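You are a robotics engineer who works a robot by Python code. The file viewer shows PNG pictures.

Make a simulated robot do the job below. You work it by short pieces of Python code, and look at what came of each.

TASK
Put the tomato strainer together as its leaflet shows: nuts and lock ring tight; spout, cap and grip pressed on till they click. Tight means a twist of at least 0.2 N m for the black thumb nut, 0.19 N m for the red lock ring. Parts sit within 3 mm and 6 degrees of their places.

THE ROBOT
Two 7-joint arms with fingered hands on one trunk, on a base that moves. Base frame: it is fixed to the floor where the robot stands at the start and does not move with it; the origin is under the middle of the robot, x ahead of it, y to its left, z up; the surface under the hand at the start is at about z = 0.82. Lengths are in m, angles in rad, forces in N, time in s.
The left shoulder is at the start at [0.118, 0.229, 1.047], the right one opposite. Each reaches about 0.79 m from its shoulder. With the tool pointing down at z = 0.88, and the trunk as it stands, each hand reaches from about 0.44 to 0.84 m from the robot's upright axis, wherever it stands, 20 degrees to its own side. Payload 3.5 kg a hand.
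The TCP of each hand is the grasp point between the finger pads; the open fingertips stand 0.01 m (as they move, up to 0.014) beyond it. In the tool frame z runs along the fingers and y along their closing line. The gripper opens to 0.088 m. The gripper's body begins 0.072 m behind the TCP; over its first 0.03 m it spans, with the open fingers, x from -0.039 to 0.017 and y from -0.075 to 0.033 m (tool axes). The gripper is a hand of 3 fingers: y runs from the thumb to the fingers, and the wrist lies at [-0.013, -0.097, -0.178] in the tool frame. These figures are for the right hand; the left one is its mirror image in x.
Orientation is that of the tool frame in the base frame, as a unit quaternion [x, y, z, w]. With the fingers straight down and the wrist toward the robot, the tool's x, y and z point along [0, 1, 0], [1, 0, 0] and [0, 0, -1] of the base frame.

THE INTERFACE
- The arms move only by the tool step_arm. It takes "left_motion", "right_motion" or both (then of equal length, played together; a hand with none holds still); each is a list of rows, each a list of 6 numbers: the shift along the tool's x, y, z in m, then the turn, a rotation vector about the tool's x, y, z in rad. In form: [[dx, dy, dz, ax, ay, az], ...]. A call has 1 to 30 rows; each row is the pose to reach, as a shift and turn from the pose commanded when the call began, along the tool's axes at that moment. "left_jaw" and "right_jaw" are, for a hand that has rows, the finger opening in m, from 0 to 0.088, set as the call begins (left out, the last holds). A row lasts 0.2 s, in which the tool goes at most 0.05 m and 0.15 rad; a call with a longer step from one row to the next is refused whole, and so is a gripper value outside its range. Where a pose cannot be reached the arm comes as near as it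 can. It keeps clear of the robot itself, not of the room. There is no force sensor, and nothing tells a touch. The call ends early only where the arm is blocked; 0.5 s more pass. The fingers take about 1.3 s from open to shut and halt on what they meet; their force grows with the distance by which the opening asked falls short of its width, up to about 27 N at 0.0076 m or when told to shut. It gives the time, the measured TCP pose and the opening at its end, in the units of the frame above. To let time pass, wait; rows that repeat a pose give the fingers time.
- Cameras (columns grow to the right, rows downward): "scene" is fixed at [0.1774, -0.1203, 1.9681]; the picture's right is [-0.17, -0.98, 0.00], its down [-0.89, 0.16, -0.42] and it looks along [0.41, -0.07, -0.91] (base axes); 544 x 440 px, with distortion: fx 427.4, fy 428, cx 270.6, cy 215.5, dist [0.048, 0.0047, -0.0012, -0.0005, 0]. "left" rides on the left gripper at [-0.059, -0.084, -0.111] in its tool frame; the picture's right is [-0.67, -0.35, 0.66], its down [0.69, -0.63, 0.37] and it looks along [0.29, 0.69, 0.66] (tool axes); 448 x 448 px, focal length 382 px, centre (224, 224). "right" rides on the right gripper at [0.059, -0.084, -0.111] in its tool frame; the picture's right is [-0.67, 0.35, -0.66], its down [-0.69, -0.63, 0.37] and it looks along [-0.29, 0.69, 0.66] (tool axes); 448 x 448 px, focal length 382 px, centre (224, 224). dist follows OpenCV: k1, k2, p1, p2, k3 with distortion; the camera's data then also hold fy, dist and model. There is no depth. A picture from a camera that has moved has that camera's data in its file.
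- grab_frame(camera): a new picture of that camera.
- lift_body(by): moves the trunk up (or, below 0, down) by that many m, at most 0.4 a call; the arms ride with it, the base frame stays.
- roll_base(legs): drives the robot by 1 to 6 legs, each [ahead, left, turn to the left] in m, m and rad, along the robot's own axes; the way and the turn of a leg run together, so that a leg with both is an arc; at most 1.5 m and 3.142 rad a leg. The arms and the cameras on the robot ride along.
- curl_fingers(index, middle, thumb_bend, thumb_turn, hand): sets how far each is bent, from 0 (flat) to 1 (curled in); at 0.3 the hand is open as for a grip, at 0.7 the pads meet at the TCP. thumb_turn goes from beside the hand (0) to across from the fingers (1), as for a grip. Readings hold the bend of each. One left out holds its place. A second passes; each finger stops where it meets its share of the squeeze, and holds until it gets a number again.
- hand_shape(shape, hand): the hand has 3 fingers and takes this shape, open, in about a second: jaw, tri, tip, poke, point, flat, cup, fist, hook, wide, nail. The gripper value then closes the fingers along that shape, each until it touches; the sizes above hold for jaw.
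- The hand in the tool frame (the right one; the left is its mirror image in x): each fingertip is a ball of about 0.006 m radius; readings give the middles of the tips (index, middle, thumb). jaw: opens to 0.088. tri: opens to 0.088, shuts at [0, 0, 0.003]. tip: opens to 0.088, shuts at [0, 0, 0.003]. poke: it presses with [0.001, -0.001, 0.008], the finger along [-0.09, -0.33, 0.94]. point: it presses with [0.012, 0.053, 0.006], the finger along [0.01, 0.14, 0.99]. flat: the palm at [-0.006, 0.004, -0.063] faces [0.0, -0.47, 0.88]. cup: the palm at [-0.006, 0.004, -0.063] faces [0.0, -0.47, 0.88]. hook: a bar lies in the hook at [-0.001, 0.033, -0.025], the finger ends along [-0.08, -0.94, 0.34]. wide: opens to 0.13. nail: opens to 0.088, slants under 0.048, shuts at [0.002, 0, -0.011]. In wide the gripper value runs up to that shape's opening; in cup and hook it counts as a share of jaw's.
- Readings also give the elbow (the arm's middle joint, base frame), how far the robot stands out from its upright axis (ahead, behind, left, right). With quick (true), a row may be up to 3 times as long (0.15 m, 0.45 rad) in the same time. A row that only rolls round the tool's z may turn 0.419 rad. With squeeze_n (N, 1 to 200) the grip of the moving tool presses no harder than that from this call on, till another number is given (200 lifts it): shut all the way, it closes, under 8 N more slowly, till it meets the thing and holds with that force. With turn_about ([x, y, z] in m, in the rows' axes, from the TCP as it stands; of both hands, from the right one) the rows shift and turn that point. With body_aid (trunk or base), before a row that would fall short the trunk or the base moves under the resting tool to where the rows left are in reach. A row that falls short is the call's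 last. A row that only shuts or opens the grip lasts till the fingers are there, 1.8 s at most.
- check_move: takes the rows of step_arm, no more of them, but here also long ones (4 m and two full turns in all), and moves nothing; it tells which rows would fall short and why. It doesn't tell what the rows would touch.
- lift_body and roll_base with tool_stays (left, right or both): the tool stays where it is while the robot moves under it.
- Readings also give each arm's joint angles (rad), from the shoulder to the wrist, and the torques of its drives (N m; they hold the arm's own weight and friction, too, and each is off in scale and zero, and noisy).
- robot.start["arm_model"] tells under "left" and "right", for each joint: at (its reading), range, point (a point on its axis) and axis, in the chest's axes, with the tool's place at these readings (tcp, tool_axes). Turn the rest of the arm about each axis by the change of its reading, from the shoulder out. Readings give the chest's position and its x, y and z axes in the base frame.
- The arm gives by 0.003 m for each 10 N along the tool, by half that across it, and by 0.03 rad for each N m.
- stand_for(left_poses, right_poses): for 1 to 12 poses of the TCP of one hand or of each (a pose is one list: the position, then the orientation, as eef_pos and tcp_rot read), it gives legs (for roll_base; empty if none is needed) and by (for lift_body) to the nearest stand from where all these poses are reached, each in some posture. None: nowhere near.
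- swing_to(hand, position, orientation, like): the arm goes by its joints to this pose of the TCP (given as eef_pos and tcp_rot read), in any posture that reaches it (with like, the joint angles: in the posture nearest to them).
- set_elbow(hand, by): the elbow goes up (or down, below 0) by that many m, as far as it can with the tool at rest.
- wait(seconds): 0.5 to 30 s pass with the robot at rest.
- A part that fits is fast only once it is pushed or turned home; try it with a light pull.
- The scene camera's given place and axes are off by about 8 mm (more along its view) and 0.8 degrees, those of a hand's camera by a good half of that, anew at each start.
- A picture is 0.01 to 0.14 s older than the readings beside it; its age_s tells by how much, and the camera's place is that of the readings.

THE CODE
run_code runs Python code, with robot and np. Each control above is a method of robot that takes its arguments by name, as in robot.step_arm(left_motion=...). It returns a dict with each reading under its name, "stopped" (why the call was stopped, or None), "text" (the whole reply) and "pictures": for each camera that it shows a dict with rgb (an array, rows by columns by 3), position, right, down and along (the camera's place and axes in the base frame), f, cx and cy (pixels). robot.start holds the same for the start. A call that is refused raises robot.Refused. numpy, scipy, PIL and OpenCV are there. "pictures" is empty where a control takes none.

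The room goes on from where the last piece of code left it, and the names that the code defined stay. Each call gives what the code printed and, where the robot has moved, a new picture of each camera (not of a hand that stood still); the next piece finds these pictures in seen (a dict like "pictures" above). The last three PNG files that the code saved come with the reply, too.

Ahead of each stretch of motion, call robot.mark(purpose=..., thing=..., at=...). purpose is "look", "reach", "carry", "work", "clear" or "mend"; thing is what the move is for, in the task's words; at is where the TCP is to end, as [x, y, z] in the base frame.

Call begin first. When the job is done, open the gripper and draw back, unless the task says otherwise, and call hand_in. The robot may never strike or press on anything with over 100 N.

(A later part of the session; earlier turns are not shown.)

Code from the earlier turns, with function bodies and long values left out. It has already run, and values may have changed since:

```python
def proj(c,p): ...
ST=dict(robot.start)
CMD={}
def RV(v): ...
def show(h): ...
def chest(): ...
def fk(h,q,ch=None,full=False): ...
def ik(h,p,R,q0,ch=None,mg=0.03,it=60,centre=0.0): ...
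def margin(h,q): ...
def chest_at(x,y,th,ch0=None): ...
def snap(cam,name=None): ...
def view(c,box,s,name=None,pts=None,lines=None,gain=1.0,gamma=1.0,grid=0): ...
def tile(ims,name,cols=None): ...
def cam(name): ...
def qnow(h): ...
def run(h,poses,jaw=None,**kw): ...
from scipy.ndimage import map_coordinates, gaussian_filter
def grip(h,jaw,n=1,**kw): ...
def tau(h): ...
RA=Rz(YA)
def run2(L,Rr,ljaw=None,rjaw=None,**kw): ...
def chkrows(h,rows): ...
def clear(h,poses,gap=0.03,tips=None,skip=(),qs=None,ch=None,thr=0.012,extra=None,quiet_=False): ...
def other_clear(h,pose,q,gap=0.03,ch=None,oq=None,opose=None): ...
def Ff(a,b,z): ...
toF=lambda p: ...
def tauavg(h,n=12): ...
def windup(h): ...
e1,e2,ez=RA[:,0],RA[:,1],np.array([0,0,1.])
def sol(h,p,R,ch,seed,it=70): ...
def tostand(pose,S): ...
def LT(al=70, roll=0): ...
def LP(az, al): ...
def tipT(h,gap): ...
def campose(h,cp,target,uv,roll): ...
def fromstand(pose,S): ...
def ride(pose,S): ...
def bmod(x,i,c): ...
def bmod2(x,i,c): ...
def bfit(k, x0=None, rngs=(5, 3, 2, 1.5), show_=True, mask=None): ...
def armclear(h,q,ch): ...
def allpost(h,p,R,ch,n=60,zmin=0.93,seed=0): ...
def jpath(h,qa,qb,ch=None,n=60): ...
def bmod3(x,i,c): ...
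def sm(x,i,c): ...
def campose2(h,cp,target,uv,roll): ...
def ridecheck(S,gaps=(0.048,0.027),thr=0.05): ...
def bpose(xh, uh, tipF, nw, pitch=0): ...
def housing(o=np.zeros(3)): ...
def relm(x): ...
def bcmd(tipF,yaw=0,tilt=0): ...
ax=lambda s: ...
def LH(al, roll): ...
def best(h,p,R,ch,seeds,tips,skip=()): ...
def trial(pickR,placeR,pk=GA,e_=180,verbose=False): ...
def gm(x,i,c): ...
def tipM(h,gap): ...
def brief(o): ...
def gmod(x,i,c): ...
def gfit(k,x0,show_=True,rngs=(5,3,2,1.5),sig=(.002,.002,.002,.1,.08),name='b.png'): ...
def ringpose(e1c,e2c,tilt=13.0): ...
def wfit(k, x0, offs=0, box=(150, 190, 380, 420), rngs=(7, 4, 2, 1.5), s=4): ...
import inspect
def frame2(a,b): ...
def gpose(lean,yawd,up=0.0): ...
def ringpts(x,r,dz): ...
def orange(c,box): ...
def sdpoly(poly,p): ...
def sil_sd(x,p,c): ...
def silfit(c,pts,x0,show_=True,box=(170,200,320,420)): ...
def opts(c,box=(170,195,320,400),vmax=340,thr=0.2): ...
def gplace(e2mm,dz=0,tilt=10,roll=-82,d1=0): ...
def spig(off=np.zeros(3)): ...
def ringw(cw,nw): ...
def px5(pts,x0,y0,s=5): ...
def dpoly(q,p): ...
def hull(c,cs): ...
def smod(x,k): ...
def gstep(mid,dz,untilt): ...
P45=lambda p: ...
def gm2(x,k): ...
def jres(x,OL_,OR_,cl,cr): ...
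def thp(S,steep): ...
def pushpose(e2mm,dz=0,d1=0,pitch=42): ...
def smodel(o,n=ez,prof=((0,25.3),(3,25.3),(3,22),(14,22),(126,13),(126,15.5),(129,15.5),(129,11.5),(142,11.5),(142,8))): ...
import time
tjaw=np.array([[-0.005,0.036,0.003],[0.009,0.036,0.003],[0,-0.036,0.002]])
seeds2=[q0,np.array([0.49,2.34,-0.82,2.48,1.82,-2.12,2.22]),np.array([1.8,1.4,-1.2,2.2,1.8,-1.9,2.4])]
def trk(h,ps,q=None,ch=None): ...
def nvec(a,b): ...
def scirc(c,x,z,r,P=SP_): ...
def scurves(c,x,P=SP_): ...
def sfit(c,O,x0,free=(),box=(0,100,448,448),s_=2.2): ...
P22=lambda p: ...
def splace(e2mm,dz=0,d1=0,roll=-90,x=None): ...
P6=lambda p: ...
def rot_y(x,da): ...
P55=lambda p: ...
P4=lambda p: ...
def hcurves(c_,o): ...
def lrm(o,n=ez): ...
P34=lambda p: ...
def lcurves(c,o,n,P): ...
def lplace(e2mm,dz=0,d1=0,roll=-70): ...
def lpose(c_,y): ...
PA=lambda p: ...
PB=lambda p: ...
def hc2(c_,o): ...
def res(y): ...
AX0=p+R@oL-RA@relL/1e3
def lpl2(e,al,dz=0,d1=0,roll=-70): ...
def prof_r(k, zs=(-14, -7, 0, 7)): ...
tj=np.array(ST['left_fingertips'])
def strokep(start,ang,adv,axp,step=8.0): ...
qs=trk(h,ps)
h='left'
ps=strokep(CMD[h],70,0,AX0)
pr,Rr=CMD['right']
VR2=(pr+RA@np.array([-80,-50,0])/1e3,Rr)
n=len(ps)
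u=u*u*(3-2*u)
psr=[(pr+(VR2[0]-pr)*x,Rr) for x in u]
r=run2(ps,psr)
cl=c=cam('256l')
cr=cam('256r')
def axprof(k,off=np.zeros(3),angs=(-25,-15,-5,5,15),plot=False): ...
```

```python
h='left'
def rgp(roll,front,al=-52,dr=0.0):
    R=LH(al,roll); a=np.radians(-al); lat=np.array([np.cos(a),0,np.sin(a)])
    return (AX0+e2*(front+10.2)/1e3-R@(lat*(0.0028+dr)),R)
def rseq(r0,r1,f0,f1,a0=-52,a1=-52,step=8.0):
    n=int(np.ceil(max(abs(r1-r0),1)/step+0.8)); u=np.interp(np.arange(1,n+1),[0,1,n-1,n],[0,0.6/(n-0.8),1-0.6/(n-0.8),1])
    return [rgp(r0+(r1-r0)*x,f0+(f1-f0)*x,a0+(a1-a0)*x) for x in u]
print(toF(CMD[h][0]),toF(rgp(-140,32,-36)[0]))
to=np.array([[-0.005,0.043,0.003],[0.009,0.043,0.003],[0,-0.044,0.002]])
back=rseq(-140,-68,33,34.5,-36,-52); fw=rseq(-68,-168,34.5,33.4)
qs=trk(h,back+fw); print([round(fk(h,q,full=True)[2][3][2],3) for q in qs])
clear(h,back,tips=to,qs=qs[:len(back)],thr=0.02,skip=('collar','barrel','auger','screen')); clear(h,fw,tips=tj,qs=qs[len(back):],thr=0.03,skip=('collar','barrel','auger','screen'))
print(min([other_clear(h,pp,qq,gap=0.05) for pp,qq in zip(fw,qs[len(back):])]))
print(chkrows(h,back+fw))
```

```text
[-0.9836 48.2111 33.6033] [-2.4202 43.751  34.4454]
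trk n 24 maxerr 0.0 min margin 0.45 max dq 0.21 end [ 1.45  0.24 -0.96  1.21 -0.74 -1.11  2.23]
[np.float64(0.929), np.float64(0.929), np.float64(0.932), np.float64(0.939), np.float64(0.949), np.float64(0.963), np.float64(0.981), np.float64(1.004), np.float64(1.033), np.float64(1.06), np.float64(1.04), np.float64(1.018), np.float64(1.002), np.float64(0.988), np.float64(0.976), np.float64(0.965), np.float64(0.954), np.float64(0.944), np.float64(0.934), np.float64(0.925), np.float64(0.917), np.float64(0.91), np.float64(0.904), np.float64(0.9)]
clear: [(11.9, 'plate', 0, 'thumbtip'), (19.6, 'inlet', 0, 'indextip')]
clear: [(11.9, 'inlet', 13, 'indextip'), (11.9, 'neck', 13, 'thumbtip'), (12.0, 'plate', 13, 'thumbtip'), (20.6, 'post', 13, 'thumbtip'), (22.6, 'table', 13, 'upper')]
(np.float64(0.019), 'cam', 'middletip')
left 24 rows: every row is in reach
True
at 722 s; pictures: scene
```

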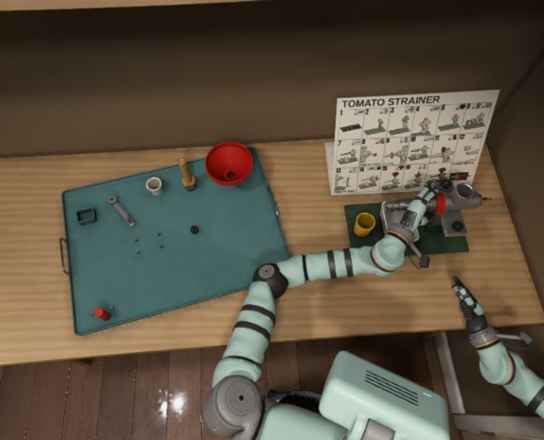

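```python
h='left'
back=[CMD[h]]+rseq(-140,-68,36,34.5,-37,-52)
r=run(h,back,0.074); print(r['stopped'],ST['left_elbow'],ST['left_fingertips']); show(h)
snap('left','257l'); snap('right','257r')
print(axprof('257l',np.array([-0.5,0.5,0.3])))
view(cam('257l'),(130,170,380,420),3.8,'a.png',gain=1.3)
```

```text
None [0.4029, -0.2658, 1.0707] [[-0.0051, 0.0433, 0.0031], [0.0091, 0.0421, 0.004], [-0.0001, -0.0448, 0.0033]]
left t 725.9 pos [ 0.5796 -0.6239  0.9939] err [ 1.2958 -1.2918  1.6582] rot err [ 0.0516 -0.2349 -0.0353] gap 0.0749 
   q [2.004, 0.157, -0.483, 0.452, 1.316, -1.56, 1.78] tau [16.92, 4.84, 1.64, 3.15, -0.06, 0.28, 0.01]
{'front': 37.3, 'lip': 50.95, 'crear': 27.6, 'gap': 9.7}
at 726 s; pictures: scene, left, a.png
```

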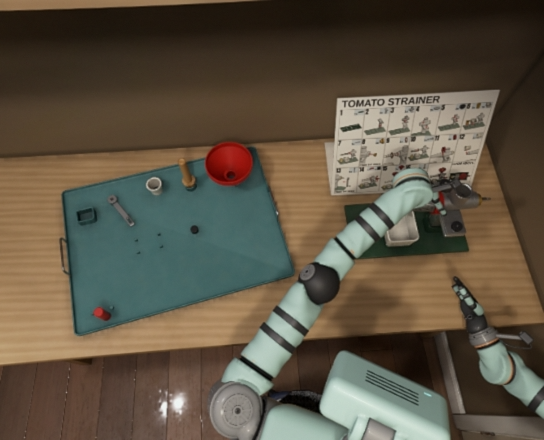

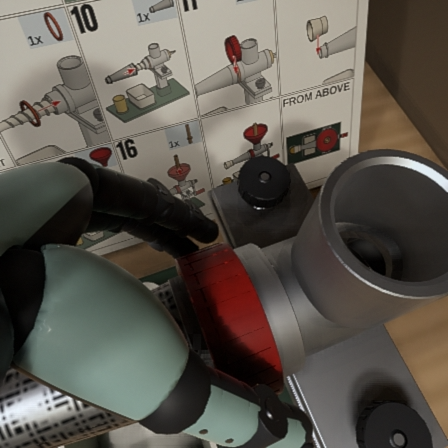

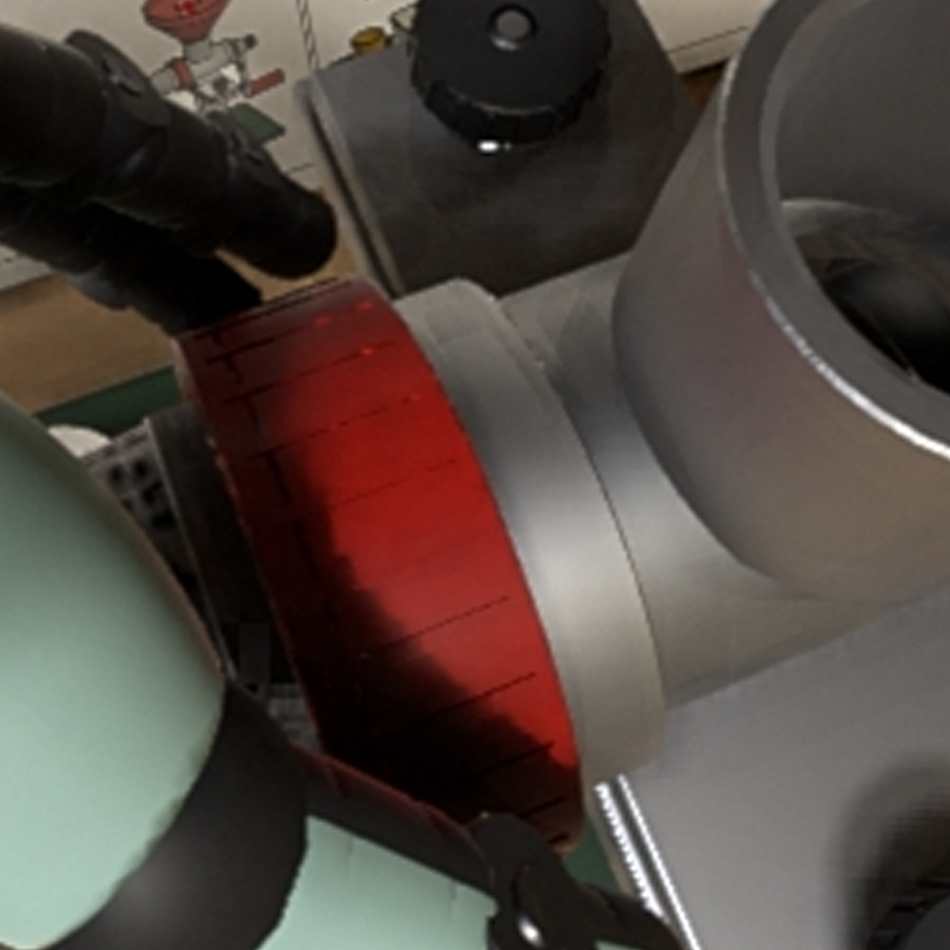

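```python
h='left'
r=run(h,[rgp(-68,36.3)],None); 
r=grip(h,0.0,squeeze_n=10)
snap('left','258l')
fw=rseq(-68,-156,35.5,33.3)
r=run(h,fw,None); print(r['stopped'],ST['left_elbow'],ST['left_fingertips']); show(h)
snap('left','259l'); snap('right','259r')
print(axprof('258l',np.array([-0.5,0.5,0.3])),axprof('259l',np.array([-0.5,0.5,0.3])))
tile([view(cam(k),(150,210,360,400),4,None,gain=1.5) for k in ('258l','259l')],'a.png',cols=2)
```

```text
left t 728.7 pos [ 0.5798 -0.6245  0.9935] err [ 1.2998 -3.6811  1.2582] rot err [-0.0639 -0.3203 -0.0687] gap 0.0526 
   q [1.995, 0.162, -0.483, 0.476, 1.316, -1.573, 1.794] tau [17.77, 5.23, 2.25, 3.84, 0.24, 0.4, 0.0]
tips [[-0.0044, 0.0296, 0.0031], [0.0096, 0.0329, 0.0032], [-0.0001, -0.0342, 0.0031]] bend [0.48, 0.47, 0.45, 0.99]
None [0.4513, -0.1965, 0.9617] [[-0.0044, 0.0296, 0.0031], [0.0096, 0.0329, 0.0032], [-0.0001, -0.0342, 0.0031]]
left t 731.5 pos [ 0.5718 -0.6238  0.9928] err [-2.7882 -0.3916  2.0155] rot err [-0.1573 -0.2145 -0.2593] gap 0.0538 
   q [1.651, 0.363, -1.192, 1.321, -0.183, -1.335, 2.344] tau [14.31, 3.18, 4.99, 0.18, -0.05, 0.16, -0.05]
{'front': 36.05, 'lip': 51.1, 'crear': 26.3, 'gap': 9.75} {'front': 35.75, 'lip': 55.55, 'crear': 26.45, 'gap': 9.3}
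at 731 s; pictures: scene, left, a.png
```

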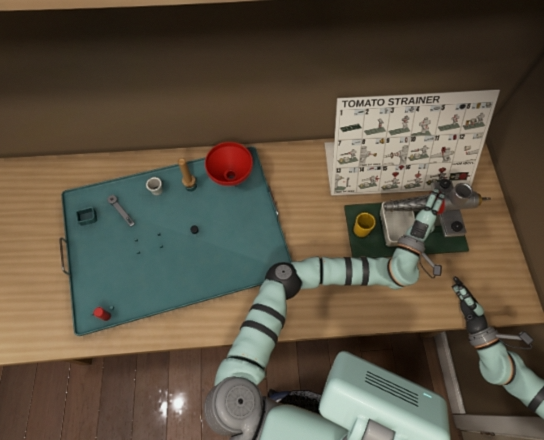

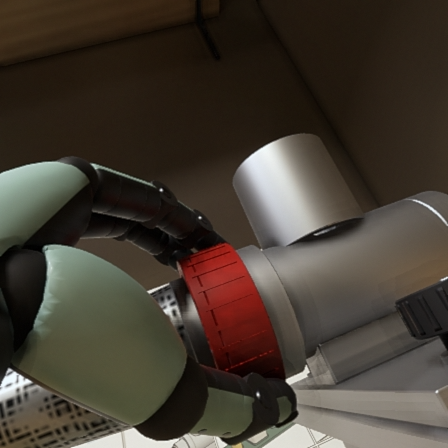

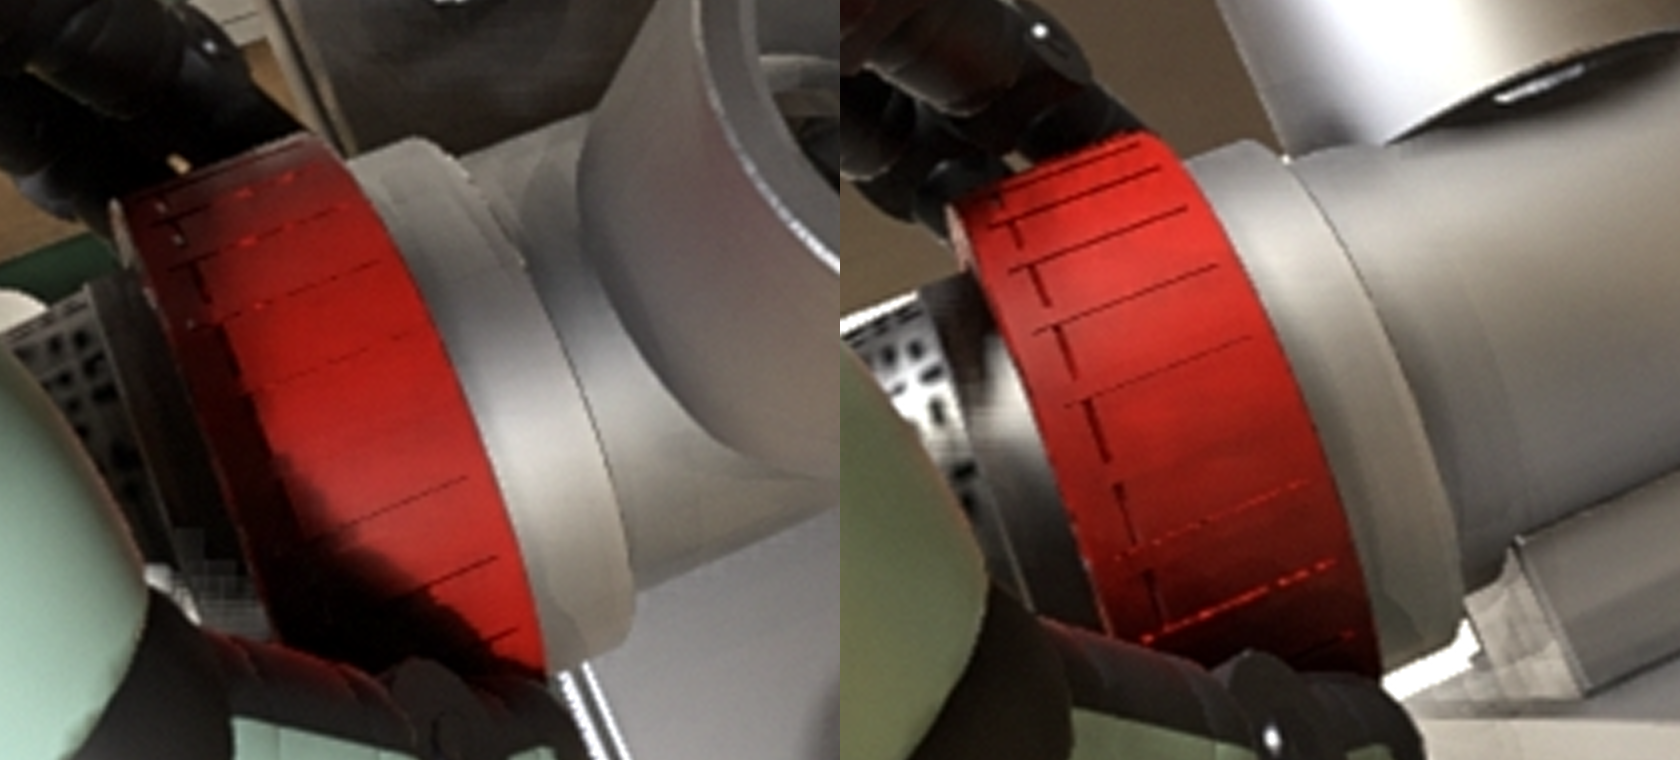

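```python
h='left'; t_=time.time()
tj=np.array(ST['left_fingertips'])
for S in ((0.07,-0.21,-0.72),(0.08,-0.22,-0.62),(0.06,-0.21,-0.65)):
    ch=chest_at(*S); print('S',S)
    q=ik(h,*rgp(-156,30),qnow(h),ch,mg=0.05,it=100,centre=0.05)[0]
    for al in (-52,):
        ps=rseq(-168,0,29,29,al,al); qs=trk(h,ps,q,ch)
        out=[]
        for pp,qq,i in zip(ps,qs,range(99)):
            cl_=clear(h,[pp],tips=to,qs=[qq],ch=ch,skip=('collar','barrel','auger','screen'),quiet_=True)
            out.append((i,round(float(np.min(margin(h,qq))),2),round(float(qq[3]),2),round(float(cl_[0][0])),cl_[0][1],cl_[0][3]))
        print(out[::3],out[-1])
    for az in (-120,-100):
        o=best('left',np.array([0.837,0.109,0.85]),LP(az,-30),ch,seeds2,tjaw,skip=('spout',)); print('  spout',az,brief(o) if o else None)
    for roll in (-90,-115):
        o=best('left',Ff(0,190,33),LH(-30,roll),ch,seeds2[:1],tjaw,skip=('stip','screen','auger')); print('  spout place',roll,brief(o) if o else None)
    ridecheck(S,gaps=(0.074,0.024))
print(time.time()-t_)
```

```text
S (0.07, -0.21, -0.72)
trk n 22 maxerr 0.0 min margin 0.13 max dq 0.23 end [ 2.11  0.15  2.15  0.51  0.05 -2.59  2.33]
[(0, 0.7, 1.81, 5, 'rimright', 'upper'), (3, 0.65, 1.87, -28, 'rimright', 'upper'), (6, 0.51, 1.82, -26, 'table', 'upper'), (9, 0.31, 1.69, 2, 'table', 'upper'), (12, 0.17, 1.48, 16, 'plate', 'indextip'), (15, 0.13, 1.22, 5, 'plate', 'indextip'), (18, 0.23, 0.89, 4, 'plate', 'indextip'), (21, 0.27, 0.51, 4, 'plate', 'indextip')] (21, 0.27, 0.51, 4, 'plate', 'indextip')
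  spout -120 mg 0.32 [ 1.21  2.24 -1.63  1.62  1.51 -0.34  0.2 ] elb [0.46 0.12 1.15] 29.2 rimfar middletip
  spout -100 mg 0.38 [ 1.01  2.19 -1.39  1.65  1.31 -0.7   0.9 ] elb [0.48 0.11 1.15] 27.0 rimfar middletip
  spout place -90 mg 0.19 [ 1.03  0.97 -0.29  2.32  1.12 -1.73  2.59] elb [ 0.59 -0.08  0.91] 26.7 tray upper
  spout place -115 mg 0.12 [ 0.87  0.85 -0.32  2.4   0.57 -1.55  2.25] elb [ 0.57 -0.08  0.86] -24.1 tray upper
left (np.float64(-23.6), 'inlet', 0, 'middle', np.float64(0.43))
right (np.float64(61.1), 'rightwall', 0, 'fore', np.float64(0.0))
S (0.08, -0.22, -0.62)
trk n 22 maxerr 1.5 min margin 0.11 max dq 0.23 end [ 2.02  0.15  1.61  0.2   0.53 -2.43  2.41]
[(0, 0.76, 1.75, 6, 'rimright', 'upper'), (3, 0.66, 1.81, -27, 'rimright', 'upper'), (6, 0.43, 1.76, -18, 'table', 'upper'), (9, 0.27, 1.63, 10, 'table', 'upper'), (12, 0.19, 1.41, 16, 'plate', 'indextip'), (15, 0.14, 1.14, 5, 'plate', 'indextip'), (18, 0.15, 0.78, 4, 'plate', 'indextip'), (21, 0.16, 0.2, 4, 'plate', 'indextip')] (21, 0.16, 0.2, 4, 'plate', 'indextip')
  spout -120 mg 0.41 [ 1.24  2.16 -1.53  1.65  1.43 -0.45  0.28] elb [0.46 0.14 1.14] 29.2 rimfar middletip
  spout -100 mg 0.48 [ 1.32  2.09 -1.5   1.67  1.28 -0.87  0.88] elb [0.47 0.14 1.13] 27.0 rimfar middletip
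  spout place -90 mg 0.23 [ 1.13  0.86 -0.41  2.29  1.1  -1.74  2.59] elb [ 0.59 -0.09  0.91] 24.6 tray upper
  spout place -115 mg 0.15 [ 0.97  0.76 -0.44  2.36  0.55 -1.55  2.23] elb [ 0.56 -0.08  0.85] -26.6 tray upper
left (np.float64(-28.1), 'barrel', 0, 'thumb', np.float64(1.0))
right (np.float64(29.7), 'rightwall', 0, 'fore', np.float64(1.0))
S (0.06, -0.21, -0.65)
trk n 22 maxerr 13.2 min margin 0.20 max dq 0.36 end [ 1.91  0.17  1.03  0.31  1.16 -2.51  2.52]
[(0, 0.8, 1.71, 8, 'plate', 'thumbtip'), (3, 0.72, 1.77, -22, 'rimnear', 'upper'), (6, 0.5, 1.72, -11, 'table', 'upper'), (9, 0.34, 1.58, 16, 'table', 'upper'), (12, 0.27, 1.35, 16, 'plate', 'indextip'), (15, 0.23, 1.04, 5, 'plate', 'indextip'), (18, 0.26, 0.6, 4, 'plate', 'indextip'), (21, 0.28, 0.31, 4, 'plate', 'indextip')] (21, 0.28, 0.31, 4, 'plate', 'indextip')
  spout -120 mg 0.43 [ 1.24  2.13 -1.54  1.58  1.5  -0.45  0.23] elb [0.45 0.14 1.13] 29.2 rimfar middletip
  spout -100 mg 0.51 [ 1.31  2.06 -1.51  1.59  1.32 -0.86  0.85] elb [0.47 0.13 1.12] 27.0 rimfar middletip
  spout place -90 mg 0.28 [ 1.12  0.93 -0.4   2.23  1.08 -1.65  2.54] elb [ 0.58 -0.07  0.91] 33.9 tray upper
  spout place -115 mg 0.20 [ 0.98  0.85 -0.44  2.31  0.55 -1.47  2.26] elb [ 0.56 -0.07  0.87] -9.1 tray upper
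left (np.float64(-27.4), 'inlet', 0, 'middle', np.float64(0.71))
right (np.float64(52.6), 'rightwall', 0, 'fore', np.float64(1.0))
1.9749763011932373
at 731 s; pictures: none, as the robot has not moved
```

```python
h='left'
FR=35.6   # ring's front face in the commanded frame, unloaded
LOGN=[260]
def cycle(FR,r_now,r0=-66,r1=-166,sq=10):
    back=[CMD[h]]+rseq(r_now,r0,FR-0.3,FR)
    r=run(h,back,0.074); assert r['stopped'] is None,r['stopped']
    r=run(h,[CMD[h]],0.0,squeeze_n=sq)
    k0='%dl'%LOGN[0]; snap('left',k0); g0=axprof(k0,np.array([-0.5,0.5,0.3])); tp0=ST['left_fingertips']
    fw=rseq(r0,r1,FR-0.4,FR-3.0*(r0-r1)/360-0.8)
    r=run(h,fw,None); assert r['stopped'] is None,r['stopped']
    k1='%dl'%(LOGN[0]+1); snap('left',k1); LOGN[0]+=2; g1=axprof(k1,np.array([-0.5,0.5,0.3]))
    print(k0,g0['gap'],g0['front'],k1,g1['gap'],g1['front'],'elbow',ST['left_elbow'][2],'tau',ST['left_joint torques'][4:],(np.array(ST['left_fingertips'])*1e3).round(1).tolist())
    return g0,g1,k0,k1
rn=-156; last=9.3; ims=[]
for i in range(3):
    g0,g1,k0,k1=cycle(FR,rn); rn=-166; FR-=0.83
    ims+=[view(cam(k),(150,210,360,400),2.4,None,gain=1.5) for k in (k0,k1)]
    if last-g1['gap']<0.4 or ST['left_elbow'][2]<0.905: break
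    last=g1['gap']
tile(ims,'a.png',cols=2)
```

```text
260l 9.3 35.85 261l 8.85 35.55 elbow 0.9565 tau [-0.04, -0.4, -0.15] [[-5.2, 29.8, 2.9], [8.9, 31.3, 2.4], [-0.3, -35.3, 2.6]]
262l 8.7 34.85 263l 8.25 35.3 elbow 0.9605 tau [-0.14, -0.38, -0.08] [[-6.3, 30.9, 2.5], [9.4, 32.3, 2.4], [-0.9, -33.7, 2.4]]
264l 8.15 35.15 265l 7.7 34.4 elbow 0.9617 tau [-0.11, -0.38, -0.09] [[-5.2, 31.1, 3.0], [10.1, 33.6, 3.5], [-1.1, -33.7, 2.6]]
at 759 s; pictures: scene, left, a.png
```

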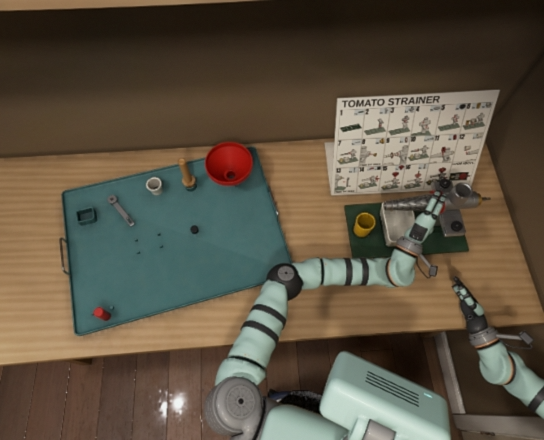

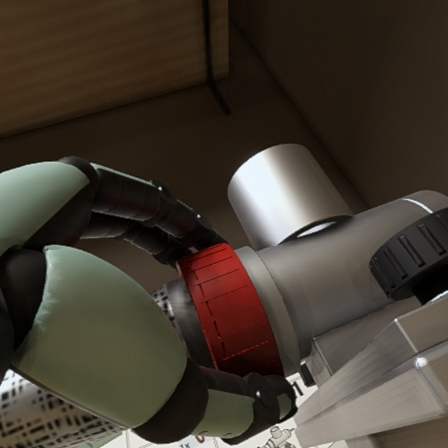

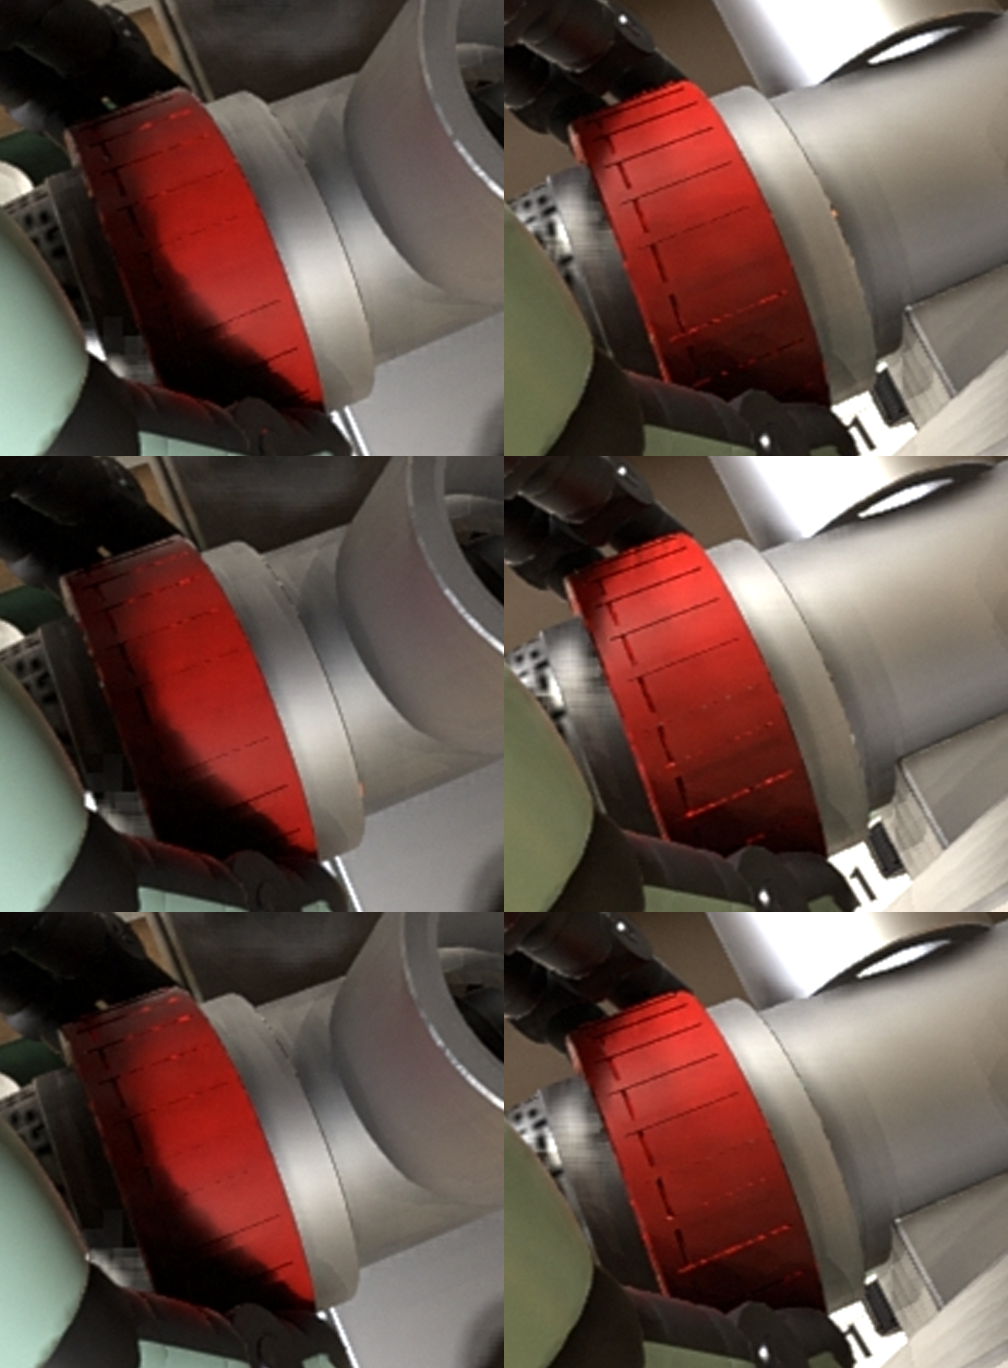

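```python
h='left'
FR=33.9
def cycle(FR,r_now,r0=-66,r1=-168,sq=10):
    back=[CMD[h]]+rseq(r_now,r0,FR-0.3,FR)
    r=run(h,back,0.074); assert r['stopped'] is None,r['stopped']
    r=run(h,[CMD[h]],0.0,squeeze_n=sq)
    k0='%dl'%LOGN[0]; snap('left',k0); g0=axprof(k0,np.array([-0.5,0.5,0.3])); tp0=ST['left_fingertips']
    fw=rseq(r0,r1,FR-0.3,FR-2.05*(r0-r1)/360-0.5)
    r=run(h,fw,None); assert r['stopped'] is None,r['stopped']
    k1='%dl'%(LOGN[0]+1); snap('left',k1); LOGN[0]+=2; g1=axprof(k1,np.array([-0.5,0.5,0.3]))
    print(k0,g0['gap'],g0['front'],k1,g1['gap'],g1['front'],'elbow',ST['left_elbow'][2],'tau',ST['left_joint torques'][4:],(np.array(ST['left_fingertips'])*1e3).round(1).tolist())
    return g0,g1,k0,k1
last=7.7; ims=[]
for i in range(3):
    g0,g1,k0,k1=cycle(FR,rn); rn=-168; FR-=0.58
    ims+=[view(cam(k),(150,210,360,400),2.4,None,gain=1.5) for k in (k0,k1)]
    if last-g1['gap']<0.4 or ST['left_elbow'][2]<0.905 or abs(ST['left_joint torques'][6]+0.1)>0.2: break
    last=g1['gap']
tile(ims,'a.png',cols=2)
```

```text
266l 7.65 34.1 267l 7.35 35.8 elbow 0.9471 tau [-0.05, -0.54, -0.18] [[-6.2, 28.9, 4.2], [9.2, 30.6, 4.4], [-1.1, -32.6, 3.2]]
at 769 s; pictures: scene, a.png
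```

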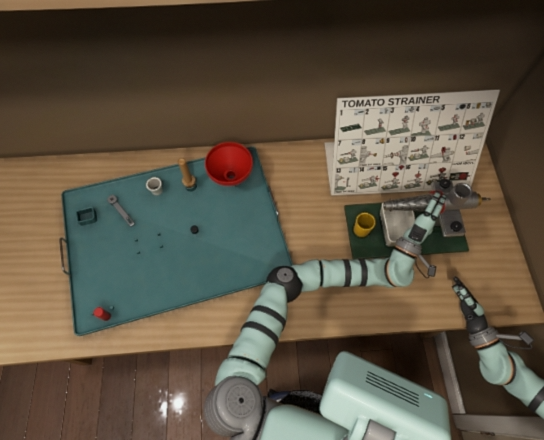

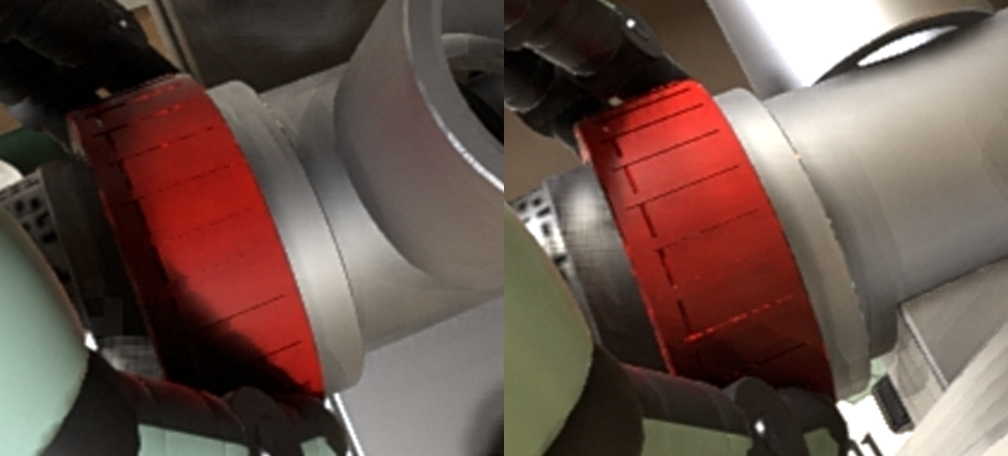

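```python
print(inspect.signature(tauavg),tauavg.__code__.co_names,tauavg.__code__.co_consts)
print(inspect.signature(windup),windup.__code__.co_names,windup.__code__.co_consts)
f=fk('left',qnow('left'),full=True); print(len(f),[np.shape(x) for x in f])
A=np.array(f[3]) if len(f)>3 else None
if A is not None:
    Pp=np.array(f[2]); cen=AX0+e2*0.043
    print('axis.e2',(A@e2).round(2)); print('lever',np.array([np.cross(A[i],cen-Pp[i])@RA for i in range(7)]).round(3))
tile([view(cam(k),(170,230,320,390),5,None,gain=1.6) for k in ('265l','267l')],'a.png',cols=2)
snap('right','267r'); view(cam('267r'),(80,100,220,250),6,'b.png',gain=1.2)
```

```text
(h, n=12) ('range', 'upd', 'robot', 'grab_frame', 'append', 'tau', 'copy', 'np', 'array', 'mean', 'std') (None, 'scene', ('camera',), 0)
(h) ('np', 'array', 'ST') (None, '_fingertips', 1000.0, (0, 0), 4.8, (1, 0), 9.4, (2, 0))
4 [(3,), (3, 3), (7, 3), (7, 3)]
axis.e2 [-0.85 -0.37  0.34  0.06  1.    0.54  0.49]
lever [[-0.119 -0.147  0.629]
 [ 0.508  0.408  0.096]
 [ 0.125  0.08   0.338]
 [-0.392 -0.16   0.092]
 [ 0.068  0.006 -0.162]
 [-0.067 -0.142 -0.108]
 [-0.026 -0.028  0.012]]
at 769 s; pictures: a.png, b.png
```

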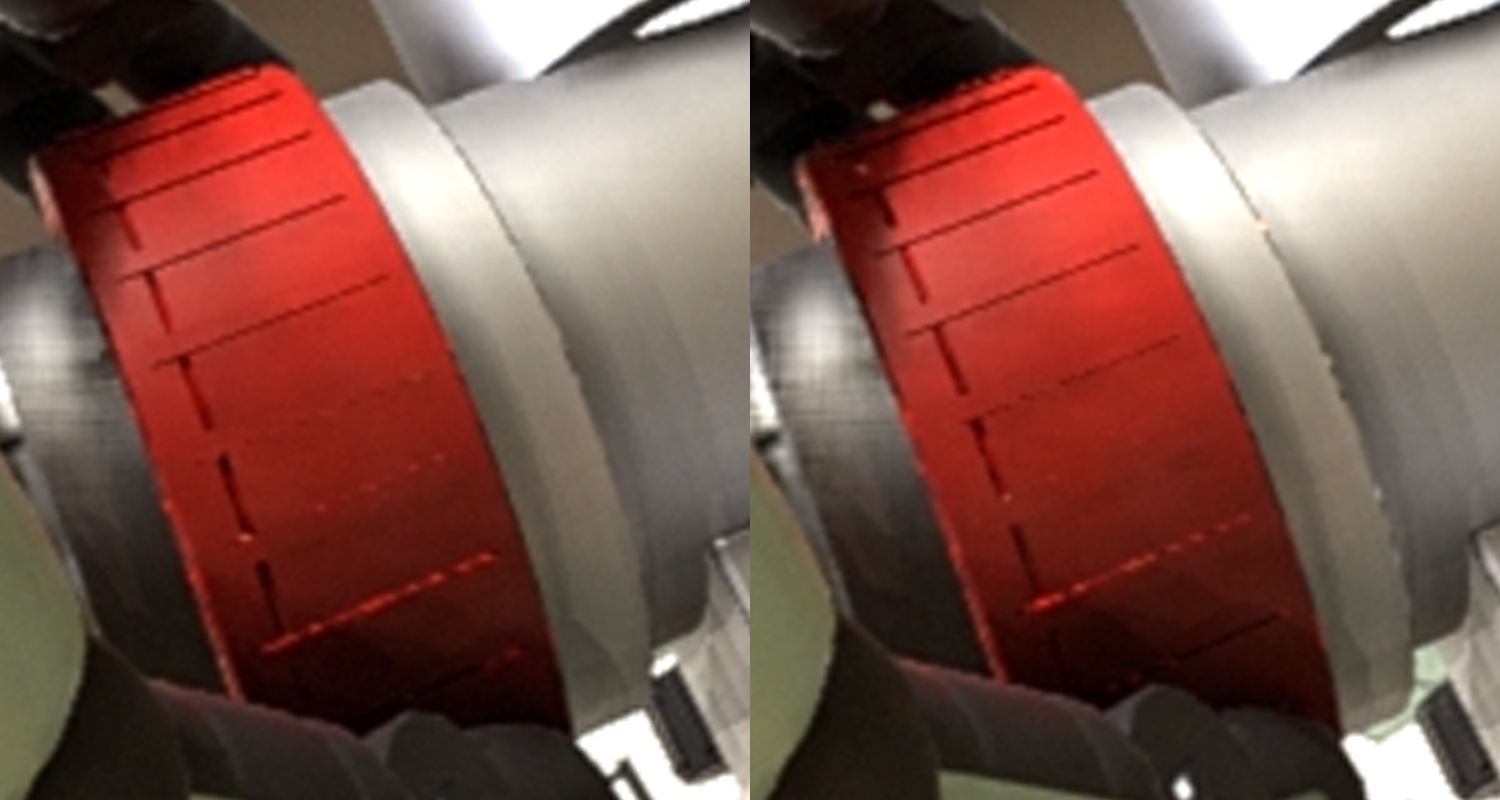

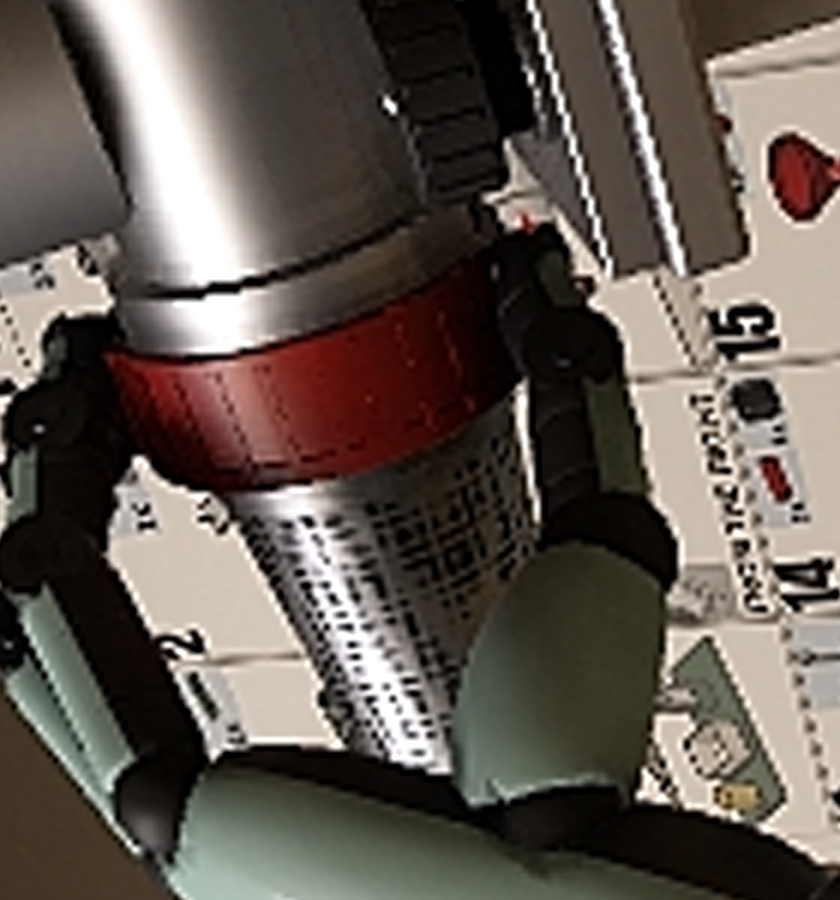

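```python
h='left'
def twist(tl,tf):
    f=fk('left',qnow('left'),full=True); A=np.array(f[3]); Pp=np.array(f[2]); cen=AX0+e2*0.043
    J=np.array([np.r_[np.cross(A[i],cen-Pp[i])@RA,A[i]@RA] for i in range(7)])
    sig=np.array([0.4,0.4,0.25,0.25,0.06,0.06,0.03]); W=J/sig[:,None]; pr=np.diag([1/8,1/8,1/8,1/0.15,1/2,1/0.15])
    C=np.linalg.inv(W.T@W+pr@pr); x=C@W.T@((tl-tf)/sig)
    print('dtau',(tl-tf).round(2),'F',x[:3].round(1),'twist about -e2 %.2f +- %.2f'%(-x[4],np.sqrt(C[4,4])))
tl=tauavg(h,16); print(tl)
r=run(h,[CMD[h]],0.074)
tf=tauavg(h,16); print(tf)
twist(tl[0],tf[0])
snap('left','268l'); print(axprof('268l',np.array([-0.5,0.5,0.3])))
```

```text
(array([14.15,  5.13,  5.41, -0.27, -0.05, -0.54, -0.18]), array([0., 0., 0., 0., 0., 0., 0.]))
(array([15.91,  3.05,  5.43,  1.05, -0.42, -0.29, -0.02]), array([0., 0., 0., 0., 0., 0., 0.]))
dtau [-1.76  2.08 -0.02 -1.32  0.37 -0.25 -0.16] F [ 2.4  2.1 -1.6] twist about -e2 0.05 +- 0.12
{'front': 33.5, 'lip': 53.5, 'crear': 26.1, 'gap': 7.4}
at 771 s; pictures: scene, left
```

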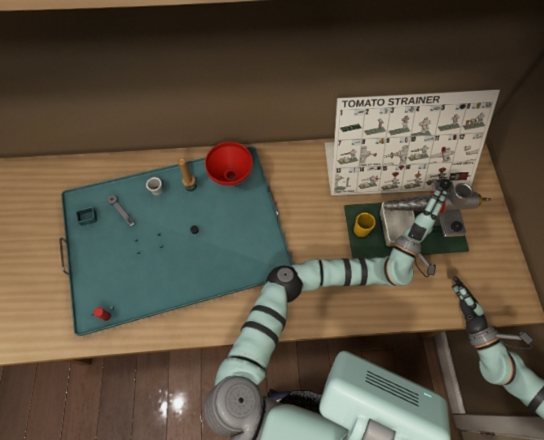

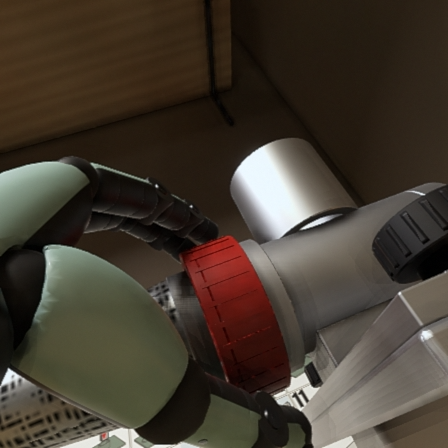

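```python
def ribs(k,front,off=np.array([-0.5,0.5,0.3]),plot=None):
    c_=cam(k); cp=toF(c_['position'])-[0,0,33]-off; a0=np.degrees(np.arctan2(cp[2],cp[0]))
    an=np.arange(-60,60,0.1); acc=0
    for e in np.arange(front+4,front+14,0.5):
        a=np.radians(a0+an); q=proj(c_,Ff(0,0,33)+(np.c_[29.8*np.cos(a),np.full_like(a,e),29.8*np.sin(a)]+off)@RA.T/1e3)
        acc=acc+map_coordinates(c_['rgb'][...,0].astype(float),[q[:,1],q[:,0]],order=1)/20
    d=acc-gaussian_filter(acc,15); d=gaussian_filter(d,2); i=[j for j in range(5,len(d)-5) if d[j]==d[max(0,j-30):j+30].min() and d[j]<-1.5]
    return round(a0,1),an[i].round(1)
for k in ('262l','263l','264l','265l','266l','267l','268l'):
    print(k,ribs(k,axprof(k,np.array([-0.5,0.5,0.3]))['front']))
```

```text
262l (np.float64(96.8), array([-26.5, -13.7,   9.1,  22.1,  33.1]))
263l (np.float64(-163.5), array([-54.4, -41.7, -29. , -16.2,  -2.7,  10.5,  17.4,  20.7,  32.9,  49.7]))
264l (np.float64(97.1), array([-31.3, -18.6,  -5.9,   3.8,  16.9,  21.5,  29.9,  34.7]))
265l (np.float64(-163.2), array([-51.1, -40. , -27.9, -15.4,  10.9,  18.2,  21.6,  33.3,  53. ]))
266l (np.float64(97.2), array([-32.2, -19.6,  -7. ,   2.6,  15.6,  28.6,  33.5]))
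267l (np.float64(-161.5), array([-58. , -46.3, -33.9, -21.2,  -8.3,   5.2,  12.6,  15.9,  28.8,  43.8]))
268l (np.float64(-160.6), array([-47.8, -35.1, -22.3,  -9.3,   4.6,  11.7,  15. ,  26.5,  39.7,  53.4]))
at 771 s; pictures: none, as the robot has not moved
```

```python
h='left'
FR=33.4
r=run(h,rseq(-168,-66,FR-0.3,FR),0.074); r=run(h,[CMD[h]],0.0,squeeze_n=10)
snap('left','269l'); t0=tau(h); tp0=np.array(ST['left_fingertips'])
r=run(h,rseq(-66,-85.3,FR-0.2,FR-0.4),None); show(h)
snap('left','270l')
for k in ('269l','270l'):
    g=axprof(k,np.array([-0.5,0.5,0.3])); print(k,g,ribs(k,g['front']))
print(((np.array(ST['left_fingertips'])-tp0)*1e3).round(1),(tau(h)-t0).round(2))
tile([view(cam(k),(170,230,320,390),5,None,gain=1.8) for k in ('269l','270l')],'a.png',cols=2)
```

```text
left t 777.3 pos [ 0.5753 -0.6243  0.9952] err [-2.0263 -0.29    2.7638] rot err [-0.049  -0.0351  0.0994] gap 0.0531 
   q [1.82, 0.229, -0.581, 0.929, 1.075, -1.581, 1.955] tau [15.74, 3.64, 3.52, 2.05, 0.06, 0.02, -0.11]
269l {'front': 33.0, 'lip': 48.25, 'crear': 25.95, 'gap': 7.05} (np.float64(97.4), array([-56.1, -48.4, -42.8, -21.6,  -9.1,  13.5,  26.5,  36. ,  39.9]))
270l {'front': 33.9, 'lip': 52.85, 'crear': 26.85, 'gap': 7.05} (np.float64(117.1), array([-55.1, -45.4, -34.1, -22.1,  -9.5,  13.2,  26.6,  37.5]))
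[[ 0.   0.   0. ]
 [ 0.7 -0.4 -0.9]
 [-0.4  0.2  0.9]] [-0.9  -1.71  2.45 -1.25 -0.15 -0.22 -0.04]
at 777 s; pictures: scene, left, a.png
```

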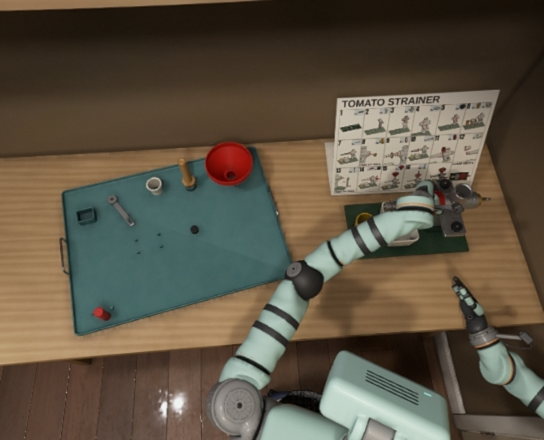

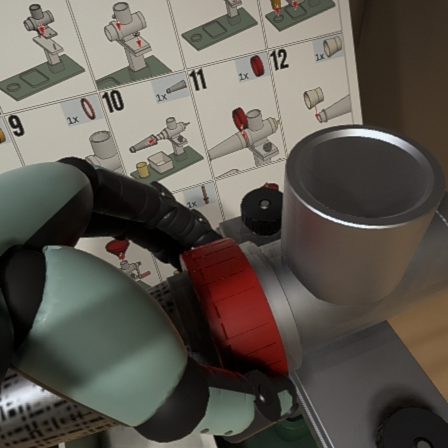

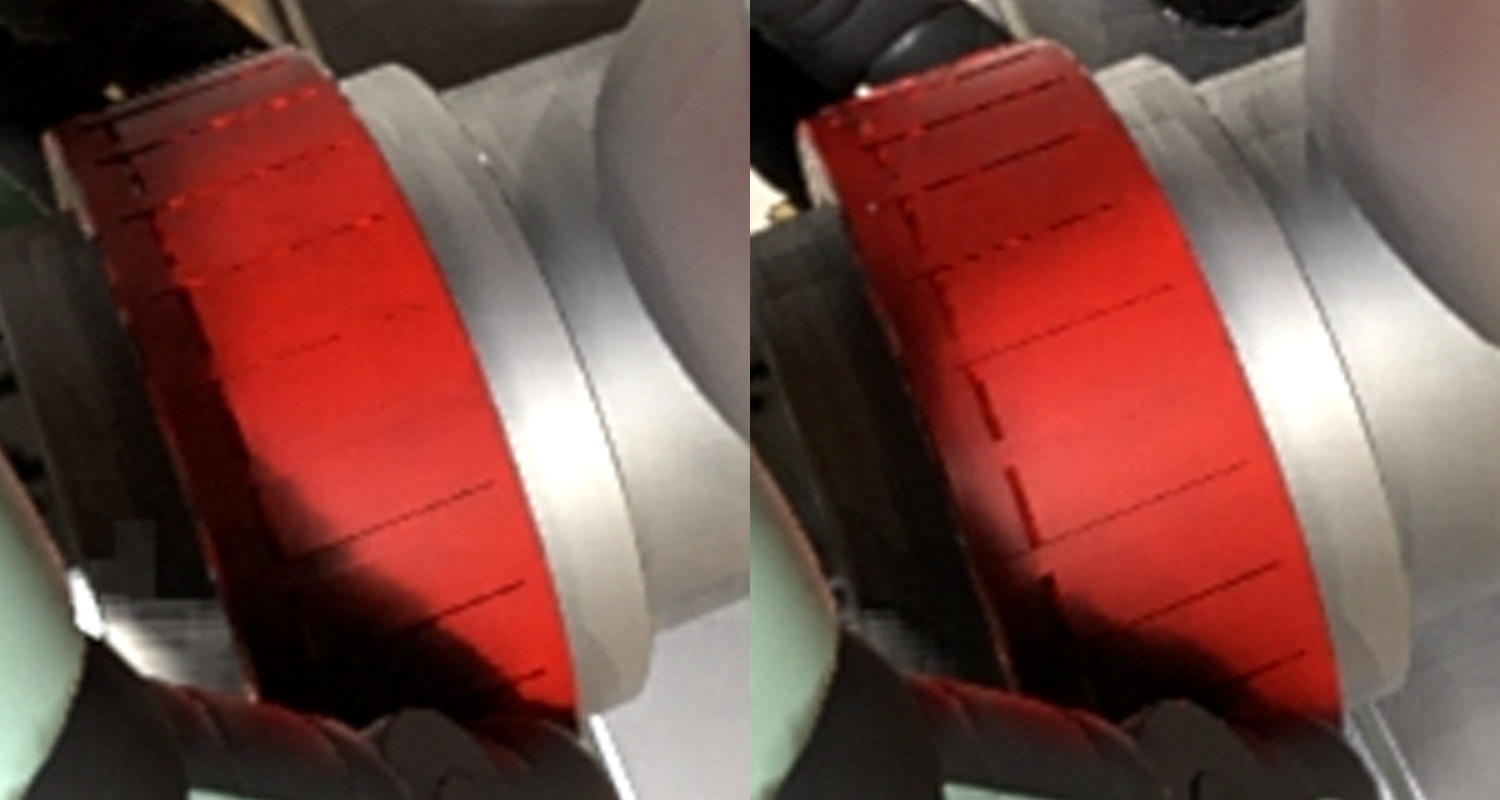

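```python
h='left'
OFF=np.array([-0.5,0.5,0.3])
def fwd(r0,FR,r1=-166):
    r=run(h,rseq(r0,r1,FR-0.3,FR-2.05*(r0-r1)/360-0.4),None); assert r['stopped'] is None,r['stopped']
    k1='%dl'%LOGN[0]; LOGN[0]+=1; snap('left',k1); g1=axprof(k1,OFF)
    print('  end',k1,g1['gap'],g1['front'],'elbow',ST['left_elbow'][2],'tau',ST['left_joint torques'][4:],(np.array(ST['left_fingertips'])*1e3).round(1).tolist()); return k1
def ret(FR,r_now=-166,r0=-66):
    r=run(h,[CMD[h]]+rseq(r_now,r0,FR-0.3,FR),0.074); assert r['stopped'] is None,r['stopped']
    k0='%dl'%LOGN[0]; LOGN[0]+=1; snap('left',k0); g0=axprof(k0,OFF); print('top',k0,g0); return g0['gap'],k0
LOGN[0]=271
fwd(-85.3,FR-0.1); FR-=0.57; last=7.05
for i in range(3):
    g,k0=ret(FR)
    if last-g<0.4: print('less advance'); break
    last=g
    r=run(h,[CMD[h]],0.0,squeeze_n=10); k1=fwd(-66,FR); FR-=0.57
print(FR,last)
```

```text
end 271l 6.65 34.15 elbow 0.9514 tau [-0.45, -0.61, -0.06] [[-4.9, 31.7, 4.0], [7.3, 32.9, 3.5], [0.2, -33.6, 3.1]]
top 272l {'front': 33.2, 'lip': 48.6, 'crear': 26.65, 'gap': 6.55}
  end 273l 6.05 34.3 elbow 0.9459 tau [-0.4, -0.51, -0.14] [[-6.0, 31.0, 4.1], [9.4, 31.6, 2.5], [0.3, -33.5, 3.0]]
top 274l {'front': 32.9, 'lip': 49.2, 'crear': 26.9, 'gap': 6.0}
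  end 275l 5.6 31.65 elbow 0.9493 tau [-0.64, -0.68, -0.09] [[-5.1, 31.4, 2.7], [8.6, 32.3, 4.1], [-0.2, -34.1, 3.4]]
top 276l {'front': 32.1, 'lip': 47.0, 'crear': 26.55, 'gap': 5.55}
  end 277l 5.05 32.5 elbow 0.9452 tau [0.0, -0.4, -0.14] [[-5.6, 29.7, 3.4], [8.7, 31.8, 2.5], [-0.9, -34.2, 2.3]]
31.119999999999997 5.55
at 810 s; pictures: scene, left
```

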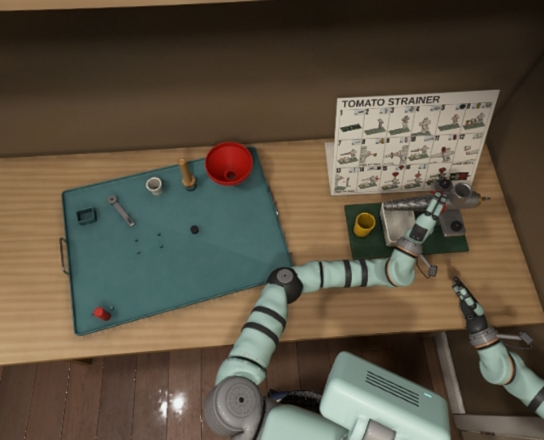

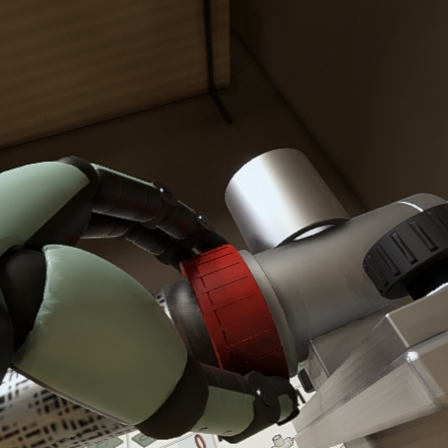

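```python
h='left'
FR+=0.3
for i in range(4):
    g,k0=ret(FR)
    if last-g<0.36: print('less advance'); break
    last=g
    r=run(h,[CMD[h]],0.0,squeeze_n=10); k1=fwd(-66,FR); FR-=0.55
    if abs(ST['left_joint torques'][6]+0.1)>0.17: print('torque'); break
print(FR,last)
```

```text
top 278l {'front': 31.45, 'lip': 46.1, 'crear': 26.55, 'gap': 4.9}
  end 279l 4.4 30.95 elbow 0.9451 tau [-0.16, -0.49, -0.1] [[-5.4, 28.5, 3.2], [9.3, 30.5, 3.3], [-0.9, -31.5, 2.5]]
top 280l {'front': 30.6, 'lip': 45.55, 'crear': 26.25, 'gap': 4.35}
  end 281l 4.05 31.4 elbow 0.9416 tau [1.35, -0.53, -0.64] [[-4.8, 25.2, 3.2], [9.1, 28.8, 4.1], [-6.5, -28.1, 2.2]]
torque
30.319999999999997 4.35
at 829 s; pictures: scene, left
```

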